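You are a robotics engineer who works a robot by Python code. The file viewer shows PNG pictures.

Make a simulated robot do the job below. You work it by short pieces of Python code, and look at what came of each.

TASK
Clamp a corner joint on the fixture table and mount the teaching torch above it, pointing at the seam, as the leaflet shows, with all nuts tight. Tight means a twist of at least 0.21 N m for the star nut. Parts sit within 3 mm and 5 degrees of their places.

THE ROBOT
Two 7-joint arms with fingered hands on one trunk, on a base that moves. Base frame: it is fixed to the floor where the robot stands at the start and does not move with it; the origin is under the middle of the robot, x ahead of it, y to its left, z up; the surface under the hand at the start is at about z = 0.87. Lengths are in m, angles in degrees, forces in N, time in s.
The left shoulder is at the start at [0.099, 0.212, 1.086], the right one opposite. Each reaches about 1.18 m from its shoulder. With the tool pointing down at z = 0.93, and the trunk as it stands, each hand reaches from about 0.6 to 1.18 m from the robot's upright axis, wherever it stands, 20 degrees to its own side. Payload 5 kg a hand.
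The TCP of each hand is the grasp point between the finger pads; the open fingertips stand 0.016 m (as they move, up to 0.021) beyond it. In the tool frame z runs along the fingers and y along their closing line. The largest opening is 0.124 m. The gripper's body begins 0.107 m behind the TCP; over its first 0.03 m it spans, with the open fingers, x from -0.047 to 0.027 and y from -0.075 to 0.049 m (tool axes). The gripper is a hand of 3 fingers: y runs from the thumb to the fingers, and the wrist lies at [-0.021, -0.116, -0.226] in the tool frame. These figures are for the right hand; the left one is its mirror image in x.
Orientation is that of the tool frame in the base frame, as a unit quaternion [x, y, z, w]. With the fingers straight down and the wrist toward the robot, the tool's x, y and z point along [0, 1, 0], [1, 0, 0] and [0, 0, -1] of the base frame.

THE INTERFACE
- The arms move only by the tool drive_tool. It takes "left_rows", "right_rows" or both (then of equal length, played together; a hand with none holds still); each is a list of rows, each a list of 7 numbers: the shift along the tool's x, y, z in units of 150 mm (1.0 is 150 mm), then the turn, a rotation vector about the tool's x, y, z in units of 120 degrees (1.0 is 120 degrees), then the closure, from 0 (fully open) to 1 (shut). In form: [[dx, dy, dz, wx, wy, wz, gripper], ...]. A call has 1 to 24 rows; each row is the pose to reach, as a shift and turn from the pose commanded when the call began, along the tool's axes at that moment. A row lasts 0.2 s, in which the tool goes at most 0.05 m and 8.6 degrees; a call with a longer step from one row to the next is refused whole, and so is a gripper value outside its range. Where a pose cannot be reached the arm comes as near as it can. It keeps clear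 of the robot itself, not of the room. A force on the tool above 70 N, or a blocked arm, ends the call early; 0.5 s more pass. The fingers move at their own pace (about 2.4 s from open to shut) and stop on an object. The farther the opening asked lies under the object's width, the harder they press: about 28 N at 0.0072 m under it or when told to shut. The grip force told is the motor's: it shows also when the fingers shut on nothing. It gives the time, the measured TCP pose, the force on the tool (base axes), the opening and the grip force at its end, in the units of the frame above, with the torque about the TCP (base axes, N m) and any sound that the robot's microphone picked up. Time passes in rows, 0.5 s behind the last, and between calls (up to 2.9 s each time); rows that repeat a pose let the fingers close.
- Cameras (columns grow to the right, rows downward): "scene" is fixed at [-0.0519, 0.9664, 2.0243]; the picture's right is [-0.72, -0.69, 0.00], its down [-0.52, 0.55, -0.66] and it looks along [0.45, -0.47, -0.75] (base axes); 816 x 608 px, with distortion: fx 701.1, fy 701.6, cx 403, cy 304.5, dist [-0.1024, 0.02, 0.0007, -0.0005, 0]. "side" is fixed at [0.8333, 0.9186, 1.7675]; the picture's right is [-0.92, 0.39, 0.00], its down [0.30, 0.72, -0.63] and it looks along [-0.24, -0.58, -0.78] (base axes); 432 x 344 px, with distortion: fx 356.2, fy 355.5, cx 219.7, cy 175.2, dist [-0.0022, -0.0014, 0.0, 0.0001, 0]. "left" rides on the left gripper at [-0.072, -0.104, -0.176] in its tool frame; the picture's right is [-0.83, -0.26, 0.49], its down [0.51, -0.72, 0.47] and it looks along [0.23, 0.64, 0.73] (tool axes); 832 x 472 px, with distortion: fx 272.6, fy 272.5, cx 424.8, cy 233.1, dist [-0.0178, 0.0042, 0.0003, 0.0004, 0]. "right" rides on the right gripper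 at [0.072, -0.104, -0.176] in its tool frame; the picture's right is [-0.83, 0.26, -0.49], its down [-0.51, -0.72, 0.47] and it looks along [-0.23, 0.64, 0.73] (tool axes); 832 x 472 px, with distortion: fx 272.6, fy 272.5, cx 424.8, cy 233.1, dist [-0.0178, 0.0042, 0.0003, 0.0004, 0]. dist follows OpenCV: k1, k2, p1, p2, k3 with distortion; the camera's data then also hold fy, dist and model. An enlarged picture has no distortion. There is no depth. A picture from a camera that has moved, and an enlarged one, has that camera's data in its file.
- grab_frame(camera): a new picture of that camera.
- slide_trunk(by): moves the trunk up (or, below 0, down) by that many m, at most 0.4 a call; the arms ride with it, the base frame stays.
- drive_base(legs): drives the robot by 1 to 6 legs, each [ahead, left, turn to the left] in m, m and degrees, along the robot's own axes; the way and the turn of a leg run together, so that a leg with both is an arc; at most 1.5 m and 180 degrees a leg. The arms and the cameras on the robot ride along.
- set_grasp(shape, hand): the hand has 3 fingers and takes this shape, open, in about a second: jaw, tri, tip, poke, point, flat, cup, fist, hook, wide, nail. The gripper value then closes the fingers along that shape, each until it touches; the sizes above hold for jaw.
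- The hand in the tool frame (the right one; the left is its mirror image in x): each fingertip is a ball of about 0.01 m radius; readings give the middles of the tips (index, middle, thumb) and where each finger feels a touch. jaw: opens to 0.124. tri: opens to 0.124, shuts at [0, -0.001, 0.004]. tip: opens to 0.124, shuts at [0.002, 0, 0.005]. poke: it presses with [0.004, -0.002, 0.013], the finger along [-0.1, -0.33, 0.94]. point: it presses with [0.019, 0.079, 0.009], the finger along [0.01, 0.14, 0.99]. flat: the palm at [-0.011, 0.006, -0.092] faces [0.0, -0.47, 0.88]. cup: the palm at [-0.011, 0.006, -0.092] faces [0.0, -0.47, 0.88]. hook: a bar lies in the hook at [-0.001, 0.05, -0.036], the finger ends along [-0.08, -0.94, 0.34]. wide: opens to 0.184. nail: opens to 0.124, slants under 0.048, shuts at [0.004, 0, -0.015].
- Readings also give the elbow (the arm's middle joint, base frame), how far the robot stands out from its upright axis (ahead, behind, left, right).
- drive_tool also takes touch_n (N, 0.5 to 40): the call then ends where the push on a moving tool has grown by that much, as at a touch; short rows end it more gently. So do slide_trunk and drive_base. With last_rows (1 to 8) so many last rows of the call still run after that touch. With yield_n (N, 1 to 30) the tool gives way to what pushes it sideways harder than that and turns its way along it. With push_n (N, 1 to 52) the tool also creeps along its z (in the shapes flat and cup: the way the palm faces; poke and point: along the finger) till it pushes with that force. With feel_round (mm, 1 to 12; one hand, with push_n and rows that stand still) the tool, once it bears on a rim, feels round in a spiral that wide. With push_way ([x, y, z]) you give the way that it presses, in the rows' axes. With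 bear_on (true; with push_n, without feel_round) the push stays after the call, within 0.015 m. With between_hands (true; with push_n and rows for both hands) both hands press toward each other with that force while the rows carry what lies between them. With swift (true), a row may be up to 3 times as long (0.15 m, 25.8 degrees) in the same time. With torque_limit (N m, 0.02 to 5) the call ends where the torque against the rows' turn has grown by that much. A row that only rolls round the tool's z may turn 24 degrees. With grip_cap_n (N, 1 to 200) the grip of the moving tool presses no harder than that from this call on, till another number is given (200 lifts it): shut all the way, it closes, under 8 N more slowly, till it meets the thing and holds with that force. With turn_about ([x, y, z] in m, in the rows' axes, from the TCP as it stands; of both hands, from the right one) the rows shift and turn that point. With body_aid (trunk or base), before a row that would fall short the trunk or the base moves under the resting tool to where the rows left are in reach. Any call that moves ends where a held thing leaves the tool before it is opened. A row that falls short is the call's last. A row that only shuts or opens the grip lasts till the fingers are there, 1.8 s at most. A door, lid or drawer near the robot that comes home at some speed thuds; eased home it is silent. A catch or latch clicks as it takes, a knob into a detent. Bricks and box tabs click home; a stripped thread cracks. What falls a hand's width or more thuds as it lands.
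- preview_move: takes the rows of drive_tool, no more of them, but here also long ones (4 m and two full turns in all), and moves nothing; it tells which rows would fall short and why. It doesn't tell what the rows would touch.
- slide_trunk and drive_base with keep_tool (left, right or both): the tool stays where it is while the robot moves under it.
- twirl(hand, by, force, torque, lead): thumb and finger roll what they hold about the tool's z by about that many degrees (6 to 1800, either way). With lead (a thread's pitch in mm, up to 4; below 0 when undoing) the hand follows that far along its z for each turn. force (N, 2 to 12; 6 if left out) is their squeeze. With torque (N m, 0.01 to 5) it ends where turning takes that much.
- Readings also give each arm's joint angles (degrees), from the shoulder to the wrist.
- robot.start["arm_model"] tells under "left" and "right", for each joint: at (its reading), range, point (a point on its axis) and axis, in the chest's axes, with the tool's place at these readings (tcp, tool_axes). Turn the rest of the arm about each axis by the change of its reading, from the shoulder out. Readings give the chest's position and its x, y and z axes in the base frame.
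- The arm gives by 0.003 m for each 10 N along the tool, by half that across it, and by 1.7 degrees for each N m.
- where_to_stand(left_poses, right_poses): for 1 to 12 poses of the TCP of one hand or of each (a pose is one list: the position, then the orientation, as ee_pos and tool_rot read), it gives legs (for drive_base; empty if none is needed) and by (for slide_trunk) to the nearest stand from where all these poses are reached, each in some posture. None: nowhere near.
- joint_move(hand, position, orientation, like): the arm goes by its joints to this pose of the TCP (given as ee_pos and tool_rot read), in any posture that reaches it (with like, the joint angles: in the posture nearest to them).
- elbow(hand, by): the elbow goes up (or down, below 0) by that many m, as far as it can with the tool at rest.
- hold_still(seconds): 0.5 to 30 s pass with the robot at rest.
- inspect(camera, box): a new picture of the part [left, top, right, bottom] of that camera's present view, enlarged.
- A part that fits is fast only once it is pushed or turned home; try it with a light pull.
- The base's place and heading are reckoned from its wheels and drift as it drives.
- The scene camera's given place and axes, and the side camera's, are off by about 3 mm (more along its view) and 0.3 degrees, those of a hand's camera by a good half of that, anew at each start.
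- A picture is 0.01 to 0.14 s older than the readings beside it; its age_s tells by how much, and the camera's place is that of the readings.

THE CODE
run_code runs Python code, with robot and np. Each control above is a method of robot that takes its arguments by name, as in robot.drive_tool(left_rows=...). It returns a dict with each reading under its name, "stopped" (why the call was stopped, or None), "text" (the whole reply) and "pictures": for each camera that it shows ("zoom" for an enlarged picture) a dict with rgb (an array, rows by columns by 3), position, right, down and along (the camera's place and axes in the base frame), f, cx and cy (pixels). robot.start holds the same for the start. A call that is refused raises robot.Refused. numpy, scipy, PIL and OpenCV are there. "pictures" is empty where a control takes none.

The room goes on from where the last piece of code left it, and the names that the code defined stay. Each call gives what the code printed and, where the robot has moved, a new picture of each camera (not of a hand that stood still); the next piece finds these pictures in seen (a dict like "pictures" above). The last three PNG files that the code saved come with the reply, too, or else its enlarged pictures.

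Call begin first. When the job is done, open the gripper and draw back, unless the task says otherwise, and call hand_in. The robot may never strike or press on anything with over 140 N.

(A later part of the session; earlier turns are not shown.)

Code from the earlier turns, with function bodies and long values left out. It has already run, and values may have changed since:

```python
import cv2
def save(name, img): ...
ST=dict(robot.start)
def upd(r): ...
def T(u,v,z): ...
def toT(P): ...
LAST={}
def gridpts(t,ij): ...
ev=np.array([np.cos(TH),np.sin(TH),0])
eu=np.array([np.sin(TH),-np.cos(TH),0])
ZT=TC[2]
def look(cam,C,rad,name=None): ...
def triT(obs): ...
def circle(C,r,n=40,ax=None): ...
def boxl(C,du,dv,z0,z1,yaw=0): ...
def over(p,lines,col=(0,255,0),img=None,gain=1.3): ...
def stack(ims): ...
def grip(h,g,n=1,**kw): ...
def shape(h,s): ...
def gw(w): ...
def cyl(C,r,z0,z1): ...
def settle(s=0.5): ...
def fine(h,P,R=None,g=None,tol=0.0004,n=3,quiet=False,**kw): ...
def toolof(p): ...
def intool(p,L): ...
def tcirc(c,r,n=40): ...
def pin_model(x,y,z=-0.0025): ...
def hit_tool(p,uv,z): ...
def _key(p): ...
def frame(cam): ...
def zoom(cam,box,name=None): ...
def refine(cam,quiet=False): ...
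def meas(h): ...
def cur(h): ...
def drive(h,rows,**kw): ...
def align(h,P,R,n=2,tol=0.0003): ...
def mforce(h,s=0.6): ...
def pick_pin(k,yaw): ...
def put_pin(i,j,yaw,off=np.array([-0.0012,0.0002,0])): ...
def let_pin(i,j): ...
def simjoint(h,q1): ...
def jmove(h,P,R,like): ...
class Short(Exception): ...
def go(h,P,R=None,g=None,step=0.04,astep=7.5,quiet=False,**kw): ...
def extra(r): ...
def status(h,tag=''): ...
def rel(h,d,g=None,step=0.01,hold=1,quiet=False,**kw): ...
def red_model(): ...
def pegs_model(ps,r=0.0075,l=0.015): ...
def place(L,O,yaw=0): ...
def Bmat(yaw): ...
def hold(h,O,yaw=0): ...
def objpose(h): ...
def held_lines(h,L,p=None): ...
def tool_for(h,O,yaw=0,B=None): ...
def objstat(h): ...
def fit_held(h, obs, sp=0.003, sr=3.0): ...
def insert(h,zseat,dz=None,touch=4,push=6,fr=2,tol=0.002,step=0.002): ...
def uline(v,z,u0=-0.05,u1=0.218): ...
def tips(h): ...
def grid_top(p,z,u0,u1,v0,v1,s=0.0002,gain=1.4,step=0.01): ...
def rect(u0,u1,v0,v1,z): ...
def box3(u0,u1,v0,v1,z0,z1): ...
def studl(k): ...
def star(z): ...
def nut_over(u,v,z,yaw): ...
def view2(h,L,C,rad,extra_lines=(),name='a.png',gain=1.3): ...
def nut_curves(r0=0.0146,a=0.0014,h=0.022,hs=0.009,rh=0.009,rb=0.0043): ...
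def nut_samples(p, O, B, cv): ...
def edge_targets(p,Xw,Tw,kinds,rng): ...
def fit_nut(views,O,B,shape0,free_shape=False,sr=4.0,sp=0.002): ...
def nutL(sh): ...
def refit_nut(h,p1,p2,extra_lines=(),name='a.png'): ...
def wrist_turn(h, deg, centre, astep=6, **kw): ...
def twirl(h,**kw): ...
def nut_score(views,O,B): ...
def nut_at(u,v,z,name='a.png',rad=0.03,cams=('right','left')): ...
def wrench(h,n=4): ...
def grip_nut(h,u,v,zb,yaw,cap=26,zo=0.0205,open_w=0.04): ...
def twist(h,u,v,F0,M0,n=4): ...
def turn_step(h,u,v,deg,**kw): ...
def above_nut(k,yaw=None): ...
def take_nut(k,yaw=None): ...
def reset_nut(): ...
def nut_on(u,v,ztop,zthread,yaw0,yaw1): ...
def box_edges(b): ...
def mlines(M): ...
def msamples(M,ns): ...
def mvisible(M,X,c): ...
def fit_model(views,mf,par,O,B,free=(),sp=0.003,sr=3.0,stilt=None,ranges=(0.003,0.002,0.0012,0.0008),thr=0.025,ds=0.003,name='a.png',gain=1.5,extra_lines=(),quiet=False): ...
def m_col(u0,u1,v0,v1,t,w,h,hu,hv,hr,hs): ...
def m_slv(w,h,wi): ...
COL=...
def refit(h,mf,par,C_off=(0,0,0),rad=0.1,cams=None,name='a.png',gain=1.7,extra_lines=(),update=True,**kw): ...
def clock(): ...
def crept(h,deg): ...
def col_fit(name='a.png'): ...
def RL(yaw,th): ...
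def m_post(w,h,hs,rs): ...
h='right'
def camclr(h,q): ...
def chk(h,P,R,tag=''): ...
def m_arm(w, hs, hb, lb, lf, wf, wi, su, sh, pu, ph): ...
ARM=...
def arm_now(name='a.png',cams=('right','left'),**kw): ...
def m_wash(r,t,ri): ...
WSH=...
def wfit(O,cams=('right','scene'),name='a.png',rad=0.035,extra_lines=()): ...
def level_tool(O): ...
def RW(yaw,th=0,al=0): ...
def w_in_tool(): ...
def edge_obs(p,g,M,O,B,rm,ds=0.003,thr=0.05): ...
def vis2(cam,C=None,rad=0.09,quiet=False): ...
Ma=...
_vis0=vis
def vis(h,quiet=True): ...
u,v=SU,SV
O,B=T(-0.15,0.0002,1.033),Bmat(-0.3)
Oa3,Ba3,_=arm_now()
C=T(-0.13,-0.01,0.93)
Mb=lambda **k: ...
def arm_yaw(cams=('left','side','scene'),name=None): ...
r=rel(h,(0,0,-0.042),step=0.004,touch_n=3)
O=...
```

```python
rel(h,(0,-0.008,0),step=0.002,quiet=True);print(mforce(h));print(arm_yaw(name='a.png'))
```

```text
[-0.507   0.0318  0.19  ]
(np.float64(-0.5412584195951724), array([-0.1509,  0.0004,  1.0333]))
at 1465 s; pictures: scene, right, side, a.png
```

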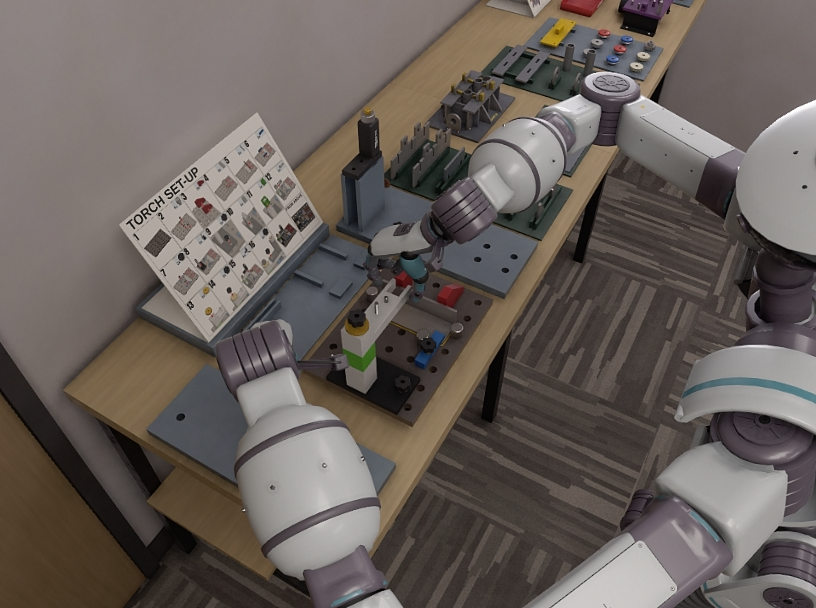

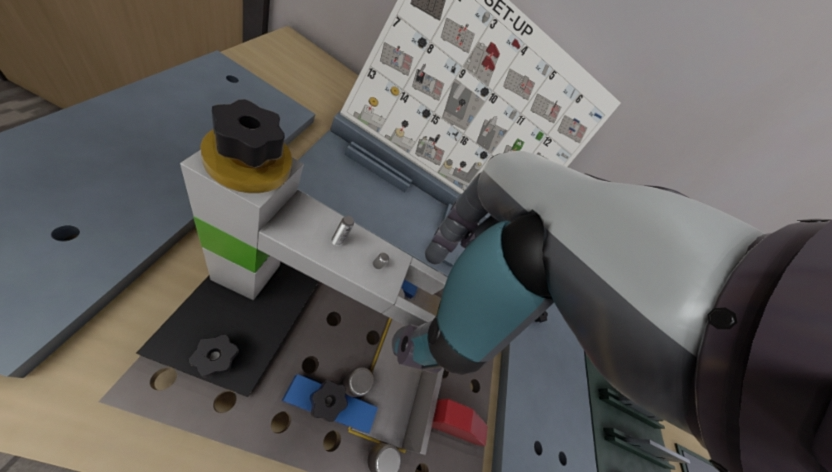

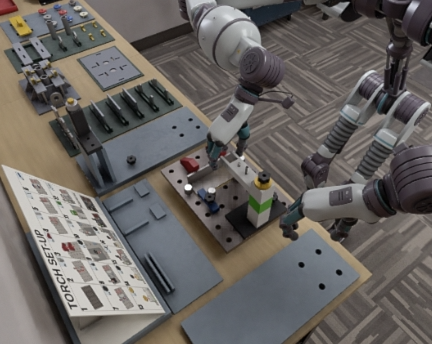

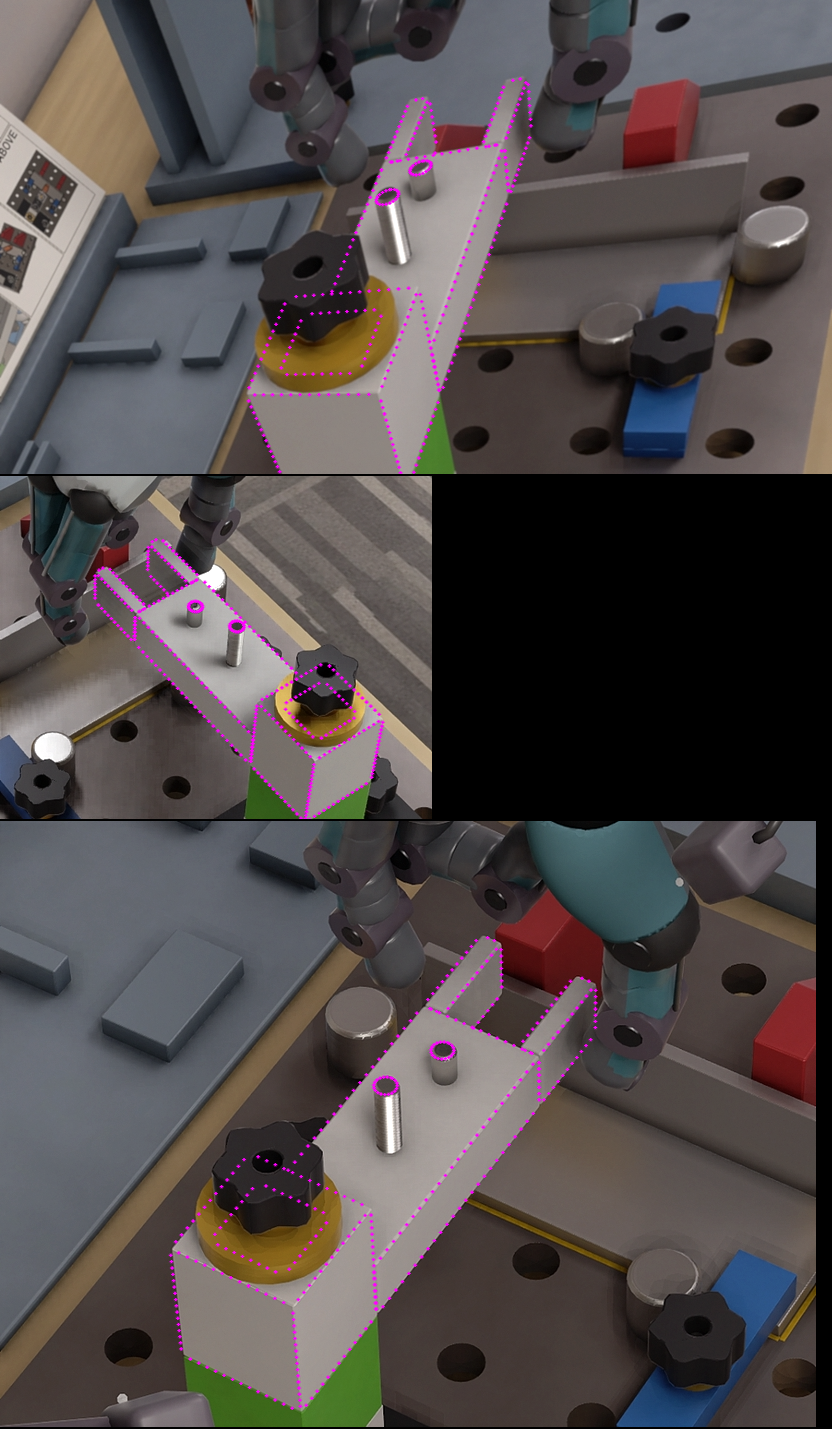

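```python
r=rel(h,(0,-0.003,0.09),step=0.008,touch_n=3);assert not r['stopped']
go(h,T(-0.08,0,1.17),30,quiet=True)
shape(h,'tri')
y,O=arm_yaw();print('arm yaw',y)
Ba3=Bmat(y);Oa3=T(-0.1502,0.0005,1.0326)
Ma['occ']+=[(-0.015,0.015,-0.015,0.015,0.058,0.08)]
Mw=m_wash(**WSH);Mw['curves']=Mw['curves'][:2];Mw['occ']+=[(-0.015,0.015,-0.015,0.015,0.014,0.03)]
REFM=[(Ma,Oa3,Ba3),(Mw,T(-0.1501,0.0006,1.0826),Ba3)];USE2={'right'}
F0,M0=grip_nut(h,u,v,1.0905,44,zo=0.0215)
tot=0
for k in range(14):
    turn_step(h,u,v,2);tot+=2
    t,F=twist(h,u,v,F0,M0);print(tot,'twist %.3f'%t,np.round(F,1),'w %.4f gf %.1f'%(ST['right_grip_width'],ST['right_grasp_force']))
    if t>0.31:break
print(arm_yaw())
print(nut_at(u,v,1.0905))
```

```text
right T [-0.0116  0.002   1.138 ] yaw 0.0 tilt [-0.1  0. ] F [0.1 0.3 0.1] M [ 0.   -0.04  0.01] w 0.0591 gf 0.1 
arm yaw -0.535206907630276
aligned right T [-0.1487 -0.0018  1.1404] yaw 43.9 tilt [ 0.  -0.3] F [ 1.1 -0.5 -0.4] M [ 0.01  0.01 -0.01] w 0.0403 gf 0.0 
[[0.0124, 0.02, 0.0048], [-0.013, 0.022, 0.0045], [0.0004, -0.0199, 0.003]] [[0.008, 0.0139, 0.0054], [-0.0093, 0.0158, 0.0058], [-0.0011, -0.0125, 0.0031]]
gripped F [-0.5157 -0.1153  0.1433] M [0.0139 0.0498 0.0133]
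 right T [-0.1487 -0.0017  1.112 ] yaw 43.9 tilt [ 0.  -0.3] F [-0.9  0.1 -0.1] M [0.   0.02 0.01] w 0.0226 gf 18.0 
2 twist 0.026 [-0.4 -1.   0. ] w 0.0213 gf 25.9
4 twist 0.033 [-1.6 -1.9 -0. ] w 0.0211 gf 26.3
6 twist 0.071 [-0.1 -0.1 -0.1] w 0.0216 gf 25.5
8 twist 0.135 [-2.3 -1.2  0. ] w 0.0213 gf 26.0
10 twist 0.133 [-0.3  0.  -0.1] w 0.0213 gf 25.8
12 twist 0.155 [-0.4  0.5 -0. ] w 0.0214 gf 25.7
14 twist 0.154 [ 0.1  0.1 -0.1] w 0.0214 gf 25.6
16 twist 0.192 [-0.3 -0.4  0.2] w 0.0213 gf 25.7
18 twist 0.185 [-0.6 -0.1  0. ] w 0.0212 gf 26.1
20 twist 0.193 [-0.3 -0.1  0.1] w 0.0212 gf 26.2
22 twist 0.230 [-0.5  0.3  0.2] w 0.0209 gf 26.4
24 twist 0.246 [-0.1  0.2  0.1] w 0.0209 gf 25.7
26 twist 0.218 [-1.5  2.3  0.5] w 0.0209 gf 25.8
28 twist 0.223 [-0.2  0.   0.1] w 0.0209 gf 26.4
(np.float64(-1.5424689913462453), array([-0.1506,  0.0003,  1.0332]))
nut at [-0.1504  0.      1.0907] yaw 53.2 lean [0.4 0.2] score 0.17
(array([-0.1504,  0.    ,  1.0907]), np.float64(53.17218685686747))
at 1521 s; pictures: scene, right, side, a.png
```

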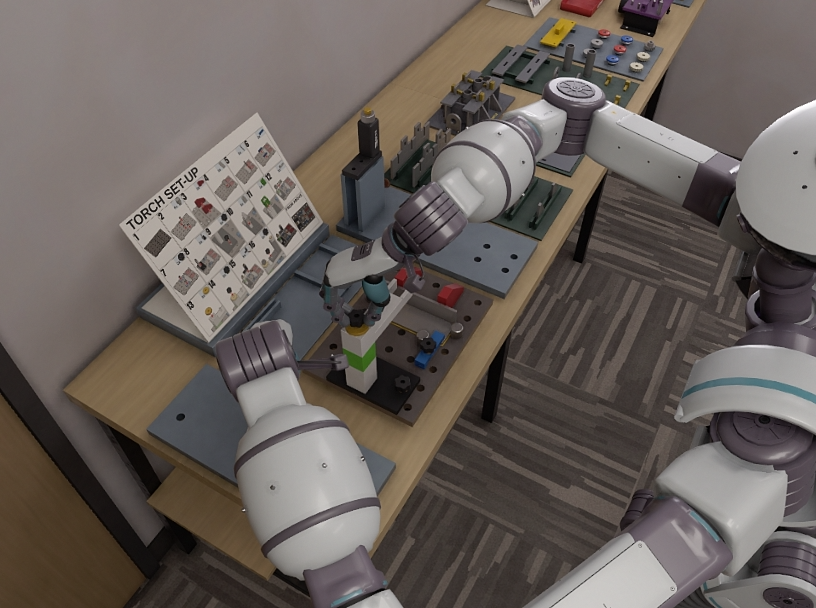

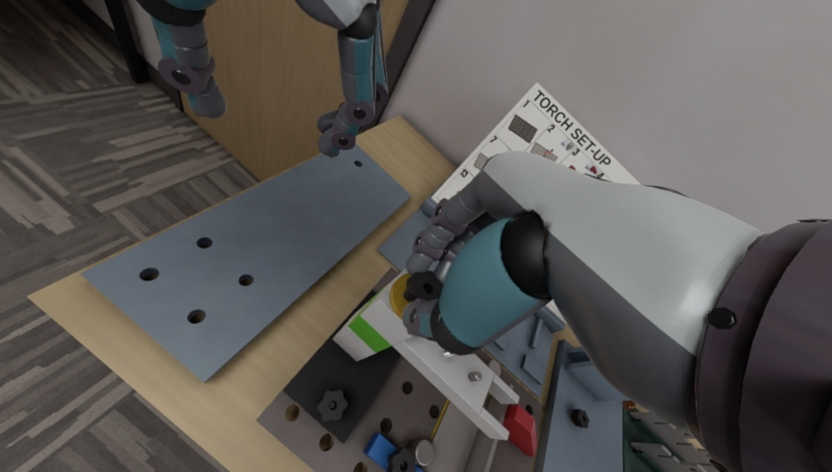

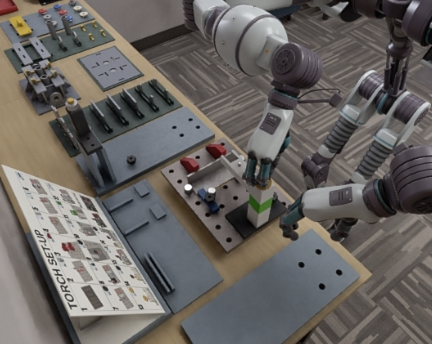

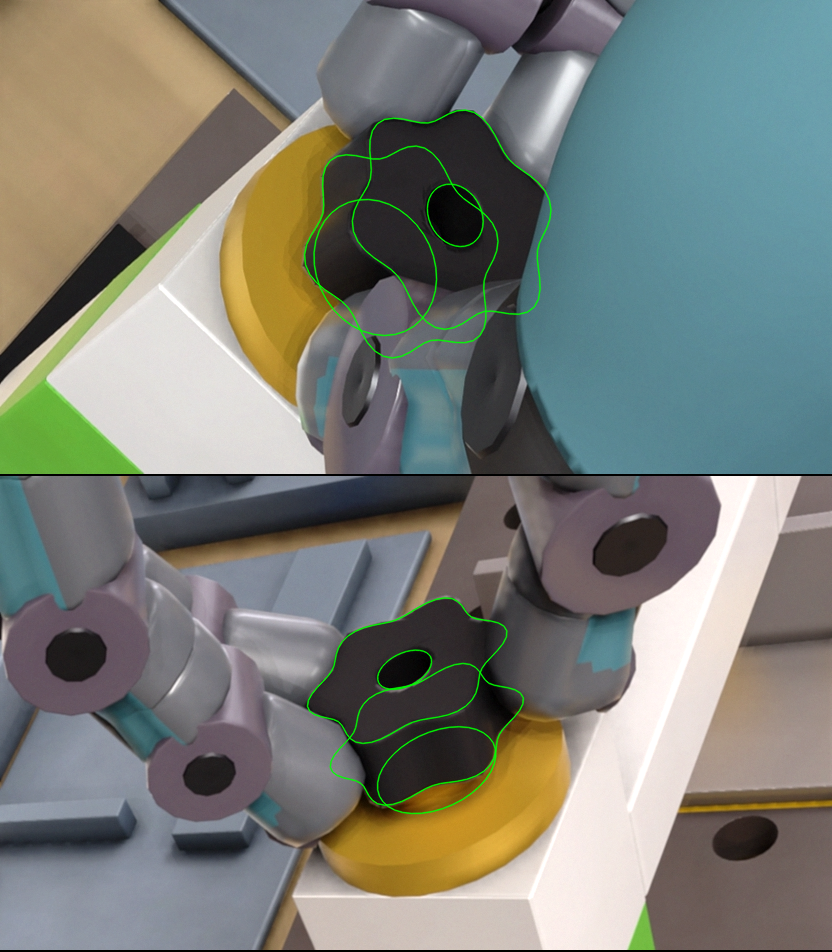

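```python
for k in range(8):
    turn_step(h,u,v,2.5);tot+=2.5
    t,F=twist(h,u,v,F0,M0);print(tot,'twist %.3f'%t,np.round(F,1),'w %.4f gf %.1f'%(ST['right_grip_width'],ST['right_grasp_force']),'arm yaw %.2f'%arm_yaw()[0])
    if t>0.31:break
t,F=twist(h,u,v,F0,M0,8);print('twist %.3f'%t,F,LAST['r'].get('right_touch'))
print(nut_at(u,v,1.0905))
```

```text
30.5 twist 0.235 [-0.4  0.9  0.3] w 0.0209 gf 26.1 arm yaw -1.61
33.0 twist 0.233 [-0.3  0.5  0.2] w 0.0211 gf 26.0 arm yaw -1.70
35.5 twist 0.245 [-0.4  0.1 -0. ] w 0.0211 gf 25.9 arm yaw -1.72
38.0 twist 0.256 [-1.   1.2  0.1] w 0.0211 gf 26.0 arm yaw -1.62
40.5 twist 0.264 [-1.5  2.9  0.3] w 0.0211 gf 25.7 arm yaw -1.64
43.0 twist 0.274 [-1.4  3.1  0.4] w 0.0211 gf 25.7 arm yaw -1.65
45.5 twist 0.276 [-1.8  2.8  0.3] w 0.0210 gf 26.5 arm yaw -1.68
48.0 twist 0.279 [-1.2  2.9  0.3] w 0.0207 gf 26.3 arm yaw -1.74
twist 0.232 [-1.1716  2.5896  0.0842] [[0.0083, 0.0147, 0.0042], [-0.0078, 0.016, 0.0036], [-0.0003, -0.0118, 0.0036]]
nut at [-0.1507 -0.0003  1.091 ] yaw 33.0 lean [0.7 0.4] score 0.17
(array([-0.1507, -0.0003,  1.091 ]), np.float64(33.02246754683886))
at 1547 s; pictures: scene, right, side, a.png
```

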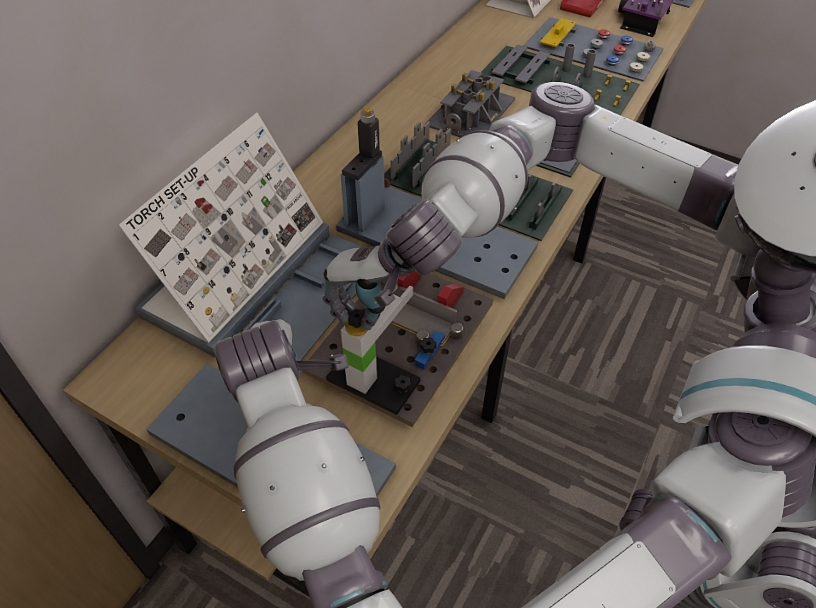

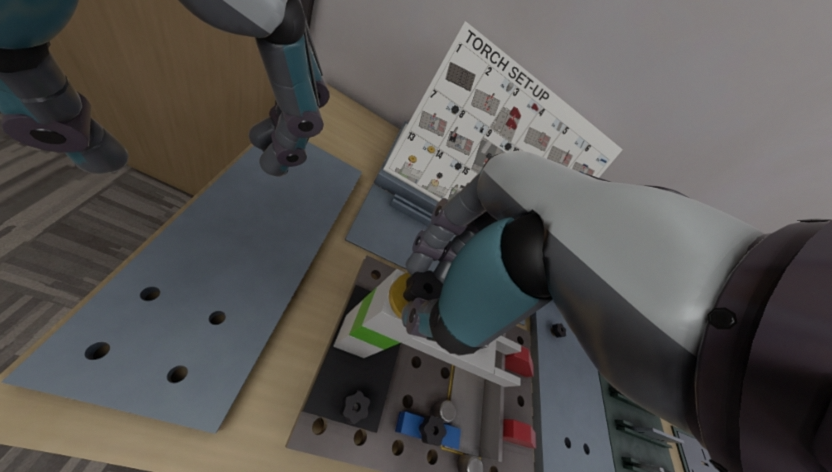

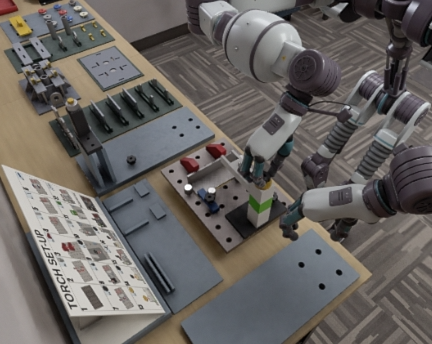

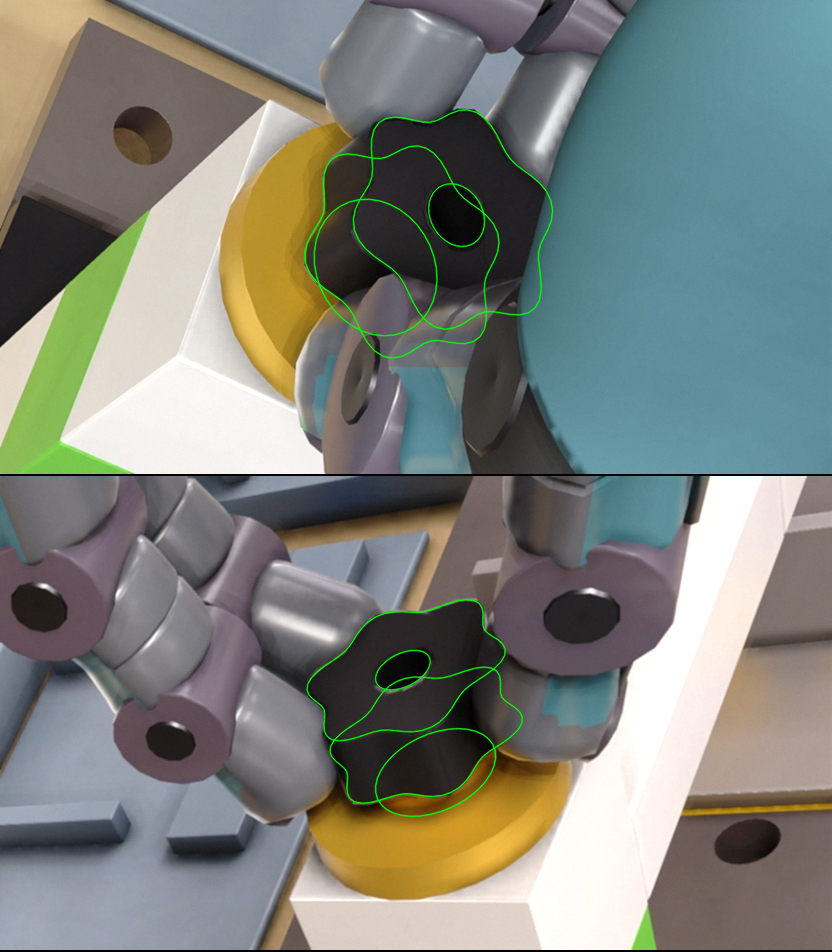

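```python
turn_step(h,u,v,-4)
grip(h,gw(0.042),3)
rel(h,(0,0,0.035),step=0.005,quiet=True)
y,O=arm_yaw();print('arm yaw released',y)
Ba3=Bmat(y);REFM=[(Ma,Oa3,Ba3),(Mw,T(-0.1501,0.0006,1.0826),Ba3)]
pos,ly=nut_at(u,v,1.0905,name=None)
F0,M0=grip_nut(h,u,v,1.0905,ly+31,zo=0.0215)
tot=0
for k in range(14):
    turn_step(h,u,v,4,astep=2);tot+=4
    t,F=twist(h,u,v,F0,M0);print(tot,'twist %.3f'%t,np.round(F,1),'w %.4f gf %.1f'%(ST['right_grip_width'],ST['right_grasp_force']),'arm yaw %.2f'%arm_yaw()[0])
    if t>0.33:break
t,F=twist(h,u,v,F0,M0,8);print('twist %.3f'%t,F,LAST['r'].get('right_touch'))
print(nut_at(u,v,1.0905))
```

```text
arm yaw released -1.641789290137602
nut at [-0.1506 -0.0001  1.0909] yaw 33.2 lean [0.7 0.1] score 0.21
aligned right T [-0.1477 -0.0009  1.1409] yaw 64.2 tilt [-0. -0.] F [ 0.4 -0.5 -0.5] M [ 0.02  0.   -0.05] w 0.0384 gf 0.1 
[[0.0131, 0.0206, 0.0045], [-0.0133, 0.0197, 0.0061], [0.0, -0.022, 0.0029]] [[0.0093, 0.0138, 0.0047], [-0.0103, 0.013, 0.0048], [0.0008, -0.0146, 0.0031]]
gripped F [-0.6417 -1.3063 -0.1567] M [-0.0059  0.0461  0.0167]
 right T [-0.1481 -0.0011  1.1123] yaw 64.2 tilt [-0. -0.] F [-0.7 -0.5  0.3] M [-0.01  0.02  0.03] w 0.0216 gf 26.0 
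4 twist 0.108 [-0.7 -1.7  0.2] w 0.0217 gf 25.6 arm yaw -1.68
8 twist 0.206 [-2.7 -2.8 -0.4] w 0.0214 gf 25.7 arm yaw -1.76
12 twist 0.231 [-3.1 -2.7 -0.9] w 0.0202 gf 26.1 arm yaw -1.77
16 twist 0.270 [-4.5 -3.4 -1.4] w 0.0206 gf 26.4 arm yaw -1.75
20 twist 0.300 [-4.6 -3.3 -0.2] w 0.0207 gf 26.3 arm yaw -1.77
24 twist 0.300 [-4.  -2.1  0.1] w 0.0203 gf 25.9 arm yaw -1.77
28 twist 0.316 [-6.5 -1.3 -0.4] w 0.0205 gf 25.7 arm yaw -1.81
32 twist 0.306 [-4.7 -3.  -0.6] w 0.0207 gf 25.7 arm yaw -1.79
36 twist 0.314 [-6.1 -0.8 -0.8] w 0.0203 gf 26.5 arm yaw -1.81
40 twist 0.330 [-5.8 -0.8  0. ] w 0.0203 gf 25.7 arm yaw -1.80
twist 0.312 [-6.0071 -0.924  -0.095 ] [[0.0082, 0.0119, 0.0047], [-0.0095, 0.0159, 0.0049], [-0.0015, -0.013, 0.0031]]
nut at [-0.1504  0.0001  1.0907] yaw 11.5 lean [0.8 0.1] score 0.16
(array([-0.1504,  0.0001,  1.0907]), np.float64(11.548229022609476))
at 1598 s; pictures: scene, right, side, a.png
```

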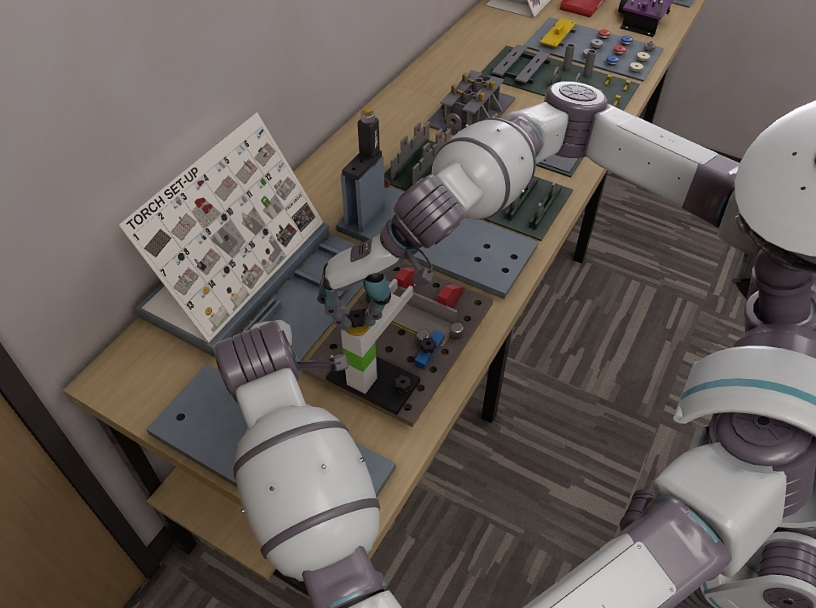

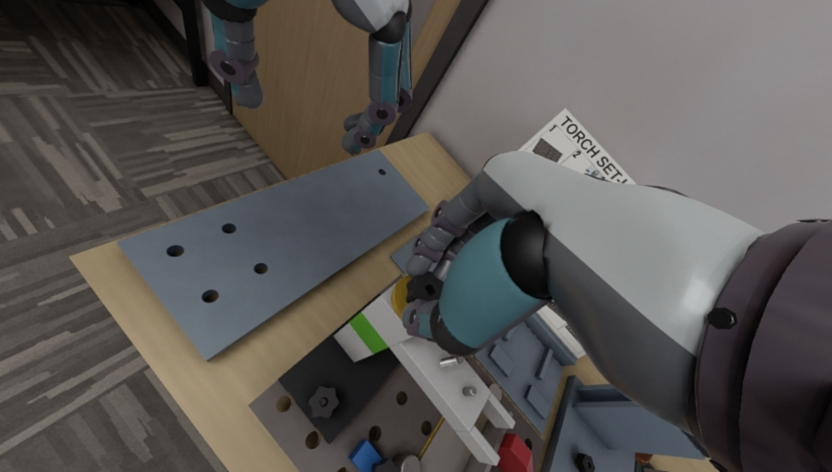

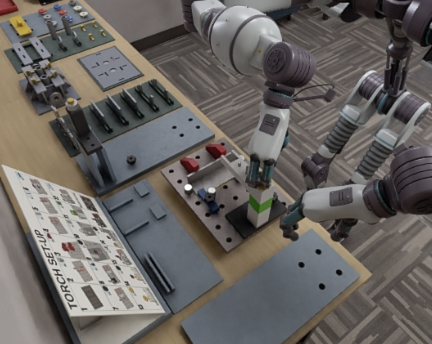

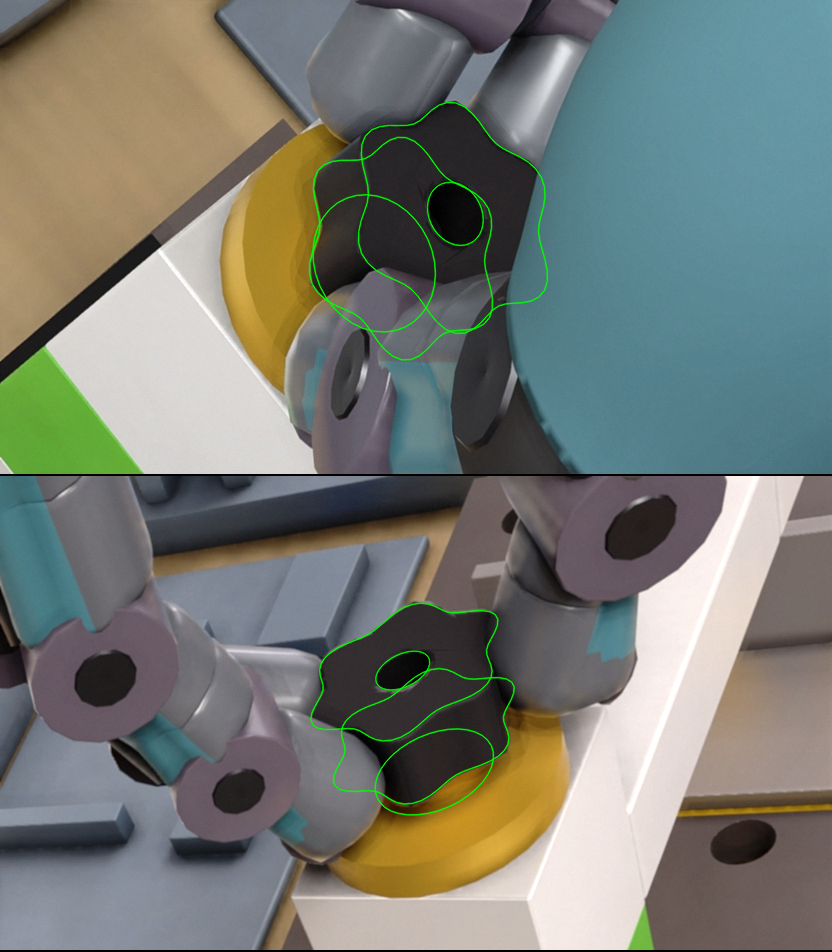

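```python
turn_step(h,u,v,-6)
grip(h,gw(0.042),3)
rel(h,(0,0,0.04),step=0.005,quiet=True)
pos,ly=nut_at(u,v,1.0905,name=None);NUT14=ly
USE2=set()
go(h,T(0.03,0.02,1.16),15)
Oa3,Ba3,_=arm_now()
C=T(-0.13,-0.01,0.93)
Ob,Bb,_=fit_model([look('left',C,0.11),look('right',C,0.11)],Mb,COL,T(-0.15,0.0005,ZT+0.0008),Bmat(-0.5),name=None,gain=1.8,stilt=0.2)
```

```text
nut at [-0.1504  0.0001  1.0906] yaw 12.2 lean [ 0.6 -0.1] score 0.23
 right T [0.0301 0.02   1.1595] yaw 14.9 tilt [ 0.1 -0.2] F [-0.4 -0.7 -0.2] M [-0.02 -0.01 -0.01] w 0.0412 gf 0.2 
fit [-0.1501  0.0005  1.0324] yaw -1.80 lean [-0.17 -0.15] n [383, 323] med mm 0.11 {}
fit [-0.1504  0.0011  0.9066] yaw -0.29 lean [-0.01 -0.55] n [142, 100] med mm 0.14 {}
at 1606 s; pictures: scene, right, side, a.png
```

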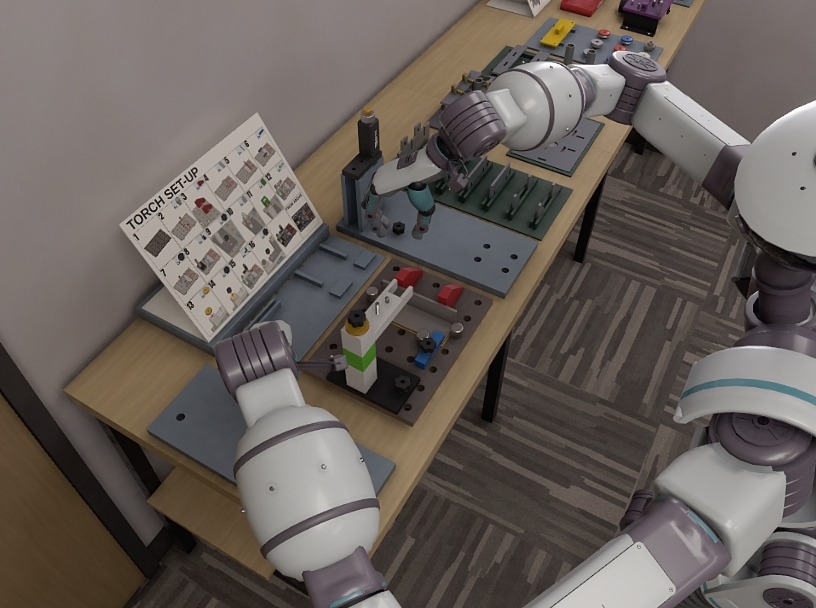

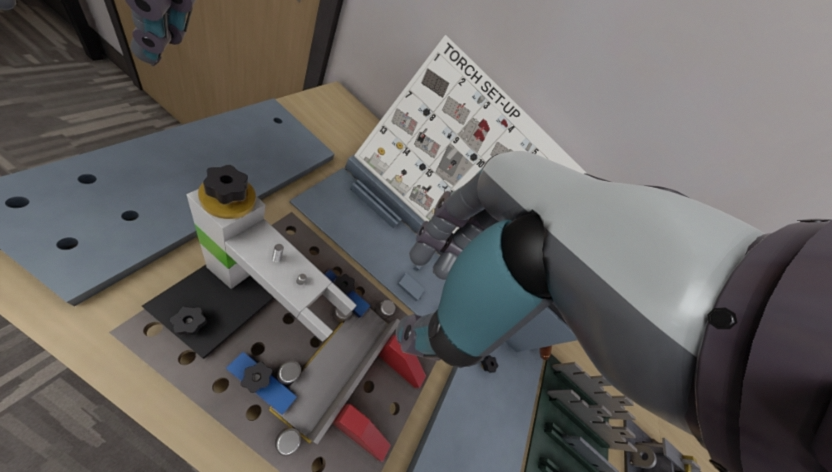

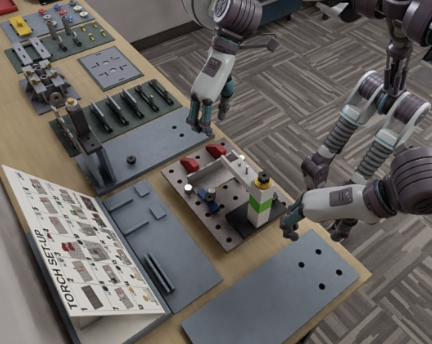

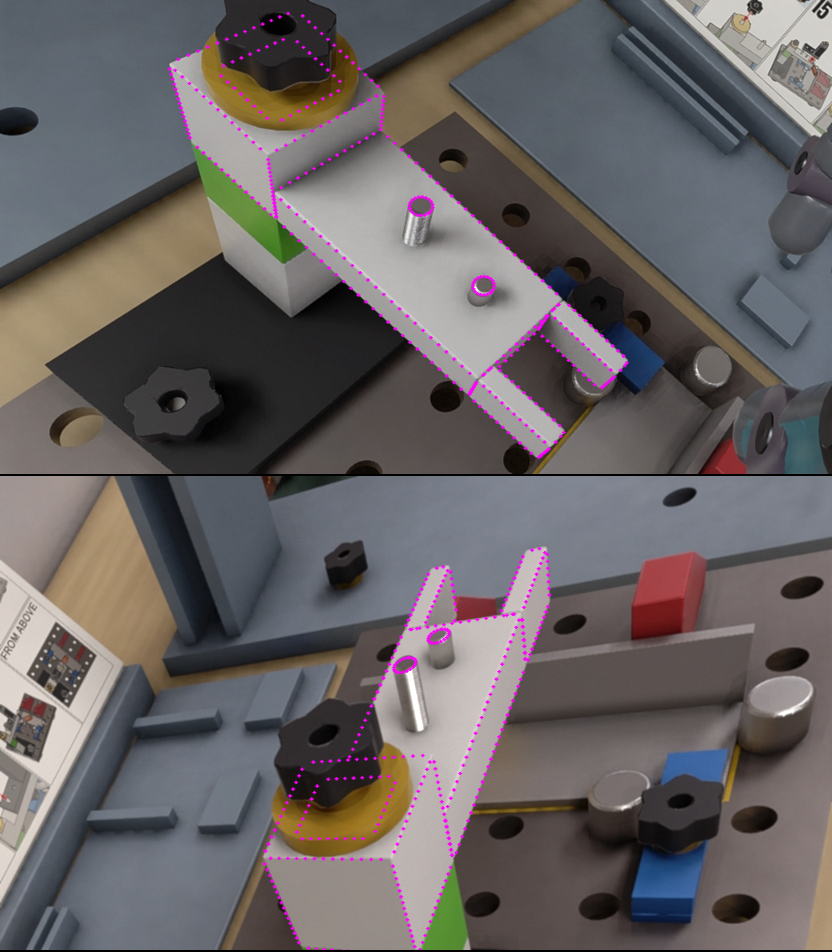

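```python
grip(h,gw(0.060),3)
go(h,T(-0.012,-0.001,1.09),0,step=0.02,quiet=True)
r=rel(h,(0,0,-0.042),step=0.004,touch_n=3);assert not r['stopped']
rel(h,(0,0.005,0),step=0.002,quiet=True)
for k in range(22):
    F=mforce(h,1.0);y,O=arm_yaw();print(np.round(toT(cur(h)[0]),4),np.round(F,1),'arm yaw %.2f'%y,O)
    if y>0.35:break
    if -F[1]<4.5:rel(h,(0,0.001,0),quiet=True)
rel(h,(0,-0.006,0),step=0.002,quiet=True);print(mforce(h));print(arm_yaw(name='a.png'))
```

```text
right T [-0.011  -0.0012  1.049 ] yaw 0.1 tilt [-0.1 -0.1] F [ 1.2 -0.3  0.7] M [-0.02  0.   -0.01] w 0.0586 gf 0.1 
[-0.011   0.0038  1.049 ] [ 0.1 -0.  -0.1] arm yaw -1.78 [-0.1506  0.0003  1.0331]
[-0.011   0.0048  1.049 ] [ 0.1  0.3 -0.2] arm yaw -1.78 [-0.1506  0.0003  1.0331]
[-0.011   0.0058  1.049 ] [-0.  -0.4 -0. ] arm yaw -1.74 [-0.1506  0.0003  1.033 ]
[-0.011   0.0068  1.049 ] [-0.3 -0.6 -0.3] arm yaw -1.69 [-0.1506  0.0003  1.033 ]
[-0.011   0.0078  1.049 ] [-0.2 -1.4 -0. ] arm yaw -1.49 [-0.1507  0.0003  1.0331]
[-0.011   0.0088  1.049 ] [ 0.  -1.9  0.7] arm yaw -1.36 [-0.1506  0.0004  1.0331]
[-0.011   0.0098  1.049 ] [-0.5 -2.6  0.2] arm yaw -1.20 [-0.1506  0.0003  1.0331]
[-0.011   0.0108  1.049 ] [ 0.  -3.5 -0.2] arm yaw -0.72 [-0.1506  0.0003  1.033 ]
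[-0.011   0.0118  1.049 ] [ 0.1 -4.5  0.2] arm yaw -0.56 [-0.1506  0.0003  1.0328]
[-0.011   0.0128  1.049 ] [ 0.2 -5.1 -0.3] arm yaw -0.49 [-0.1507  0.0003  1.0329]
[-0.011   0.0128  1.049 ] [ 0.5 -5.6 -0.3] arm yaw -0.41 [-0.1506  0.0003  1.0329]
[-0.011   0.0128  1.049 ] [ 0.7 -5.9 -0.7] arm yaw -0.42 [-0.1506  0.0003  1.0329]
[-0.011   0.0128  1.049 ] [ 0.5 -5.4  0. ] arm yaw -0.44 [-0.1506  0.0003  1.0328]
[-0.011   0.0128  1.049 ] [ 0.5 -5.4  0. ] arm yaw -0.39 [-0.1506  0.0003  1.0329]
[-0.011   0.0128  1.049 ] [ 0.9 -6.  -0.3] arm yaw -0.41 [-0.1506  0.0003  1.0329]
[-0.011   0.0128  1.049 ] [ 0.5 -5.6 -0.6] arm yaw -0.38 [-0.1506  0.0003  1.0329]
[-0.011   0.0128  1.049 ] [ 0.6 -5.6 -0.1] arm yaw -0.38 [-0.1506  0.0003  1.0329]
[-0.011   0.0128  1.049 ] [ 0.6 -5.8 -0.6] arm yaw -0.38 [-0.1506  0.0003  1.0329]
[-0.011   0.0128  1.049 ] [ 0.4 -5.3  0.1] arm yaw -0.40 [-0.1507  0.0003  1.0328]
[-0.011   0.0128  1.049 ] [ 0.4 -5.3  0.3] arm yaw -0.42 [-0.1506  0.0003  1.0328]
[-0.011   0.0128  1.049 ] [ 0.7 -4.6  0. ] arm yaw -0.39 [-0.1507  0.0003  1.0329]
[-0.011   0.0128  1.049 ] [ 0.5 -5.2 -0.3] arm yaw -0.39 [-0.1506  0.0003  1.0329]
[ 0.1791 -0.4868 -0.27  ]
(np.float64(-0.7735519729436335), array([-0.1503, -0.0003,  1.0325]))
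at 1643 s; pictures: scene, right, side, a.png
```

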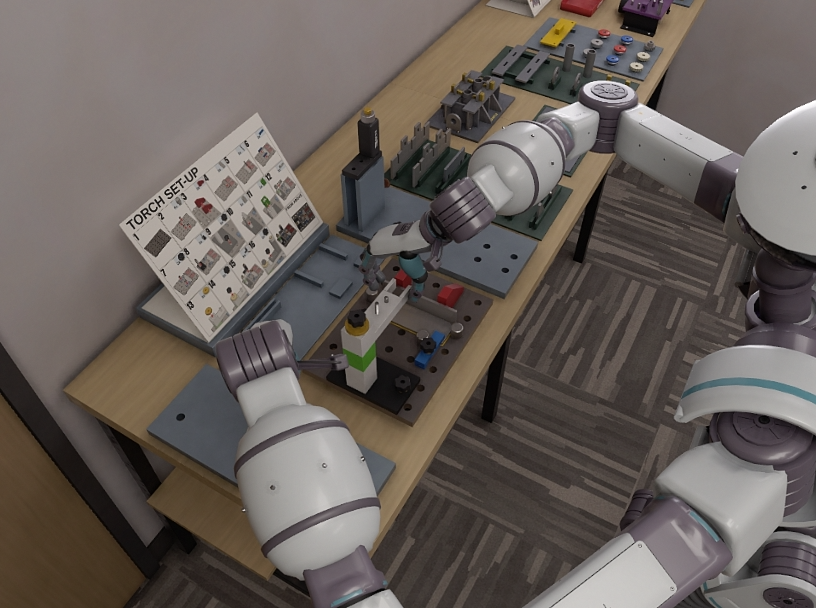

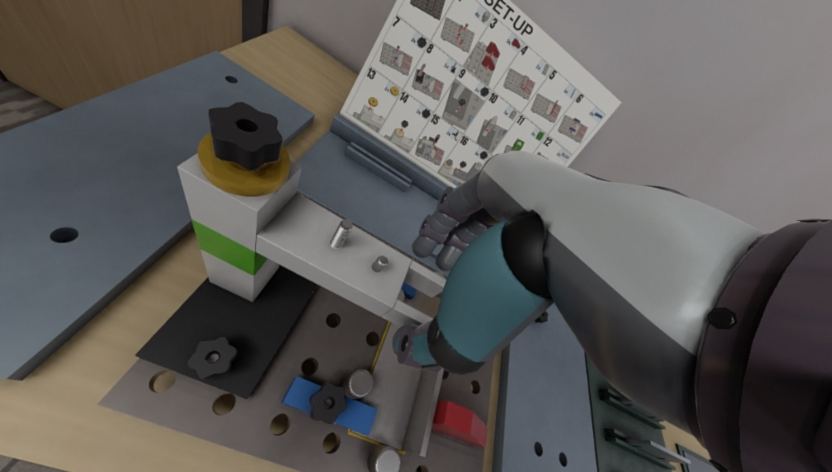

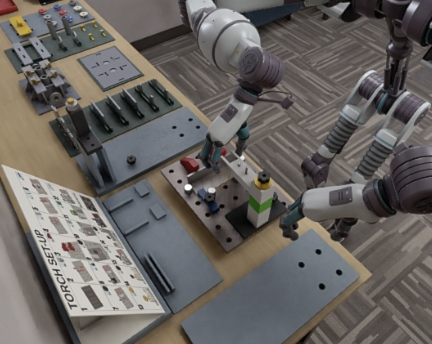

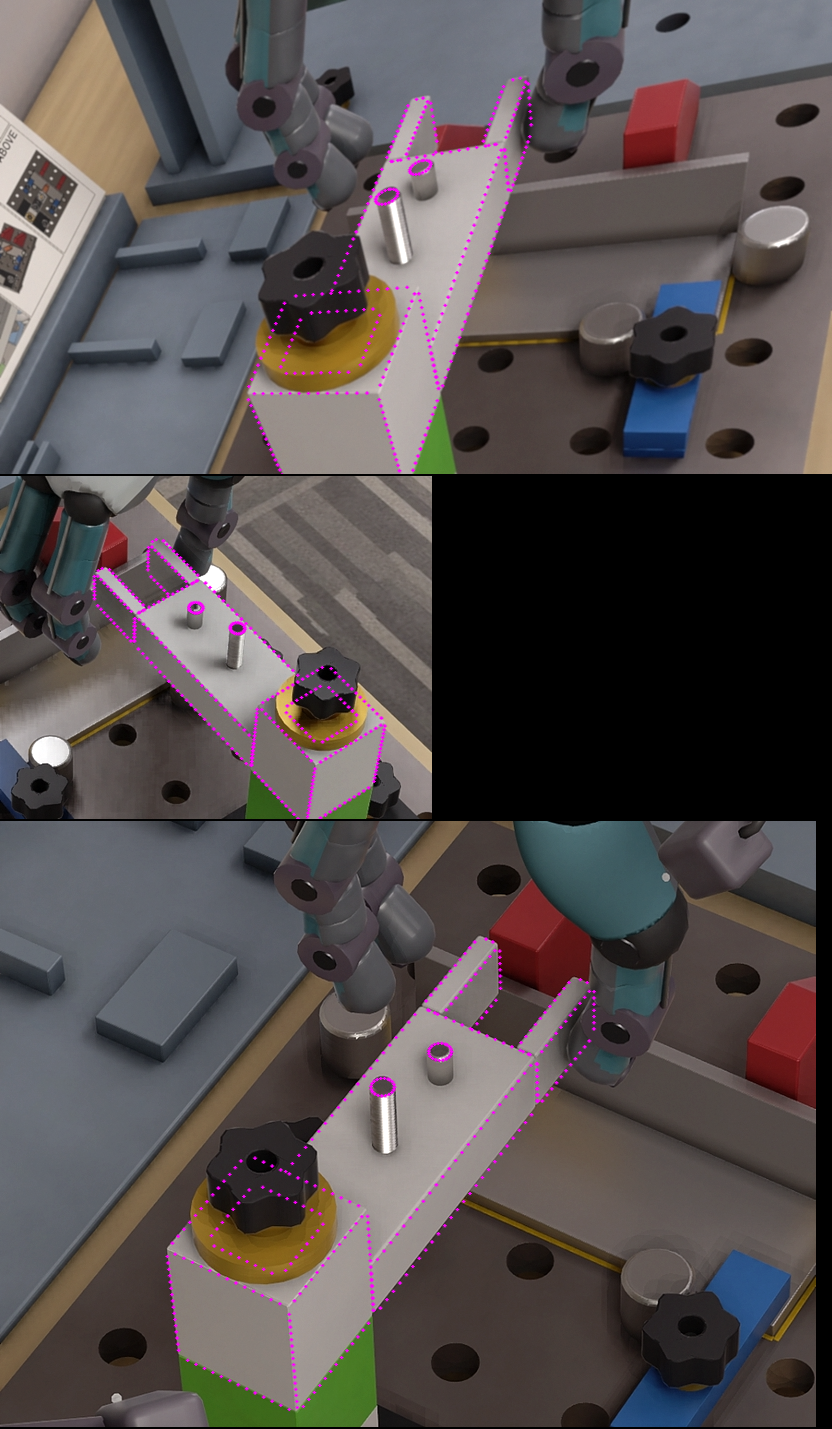

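```python
rel(h,(0,-0.004,0),step=0.002,quiet=True)
r=rel(h,(0,0,0.06),step=0.008,touch_n=3,quiet=True);assert not r['stopped']
go(h,T(0.03,0.02,1.16),15)
Oa3,Ba3,_=arm_now(name=None)
go(h,T(0.42,0.10,1.10),0)
vis(h);C=T(0.32,0.27,1.02)
t1=look(h,C,0.17);t2=look('scene',C,0.16);t3=look('side',C,0.16)
save('a.png',over(t1,[],gain=2.0));save('b.png',over(t2,[],gain=1.8));save('c.png',cv2.resize(over(t3,[],gain=1.6),None,fx=2,fy=2,interpolation=cv2.INTER_CUBIC))
```

```text
right T [0.03   0.0202 1.1596] yaw 15.0 tilt [-0.   0.1] F [-0.4  0.3  0.1] M [0. 0. 0.] w 0.0586 gf 0.2 
fit [-0.1501  0.0004  1.0323] yaw -0.84 lean [-0.18 -0.21] n [383, 322] med mm 0.11 {}
 right T [0.4202 0.0989 1.0992] yaw -0.1 tilt [ 0. -0.] F [-0.3  0.2  0.3] M [-0.02 -0.01  0.  ] w 0.0586 gf 0.0 
refine: few holes 2
at 1651 s; pictures: scene, right, side, a.png, b.png, c.png
```

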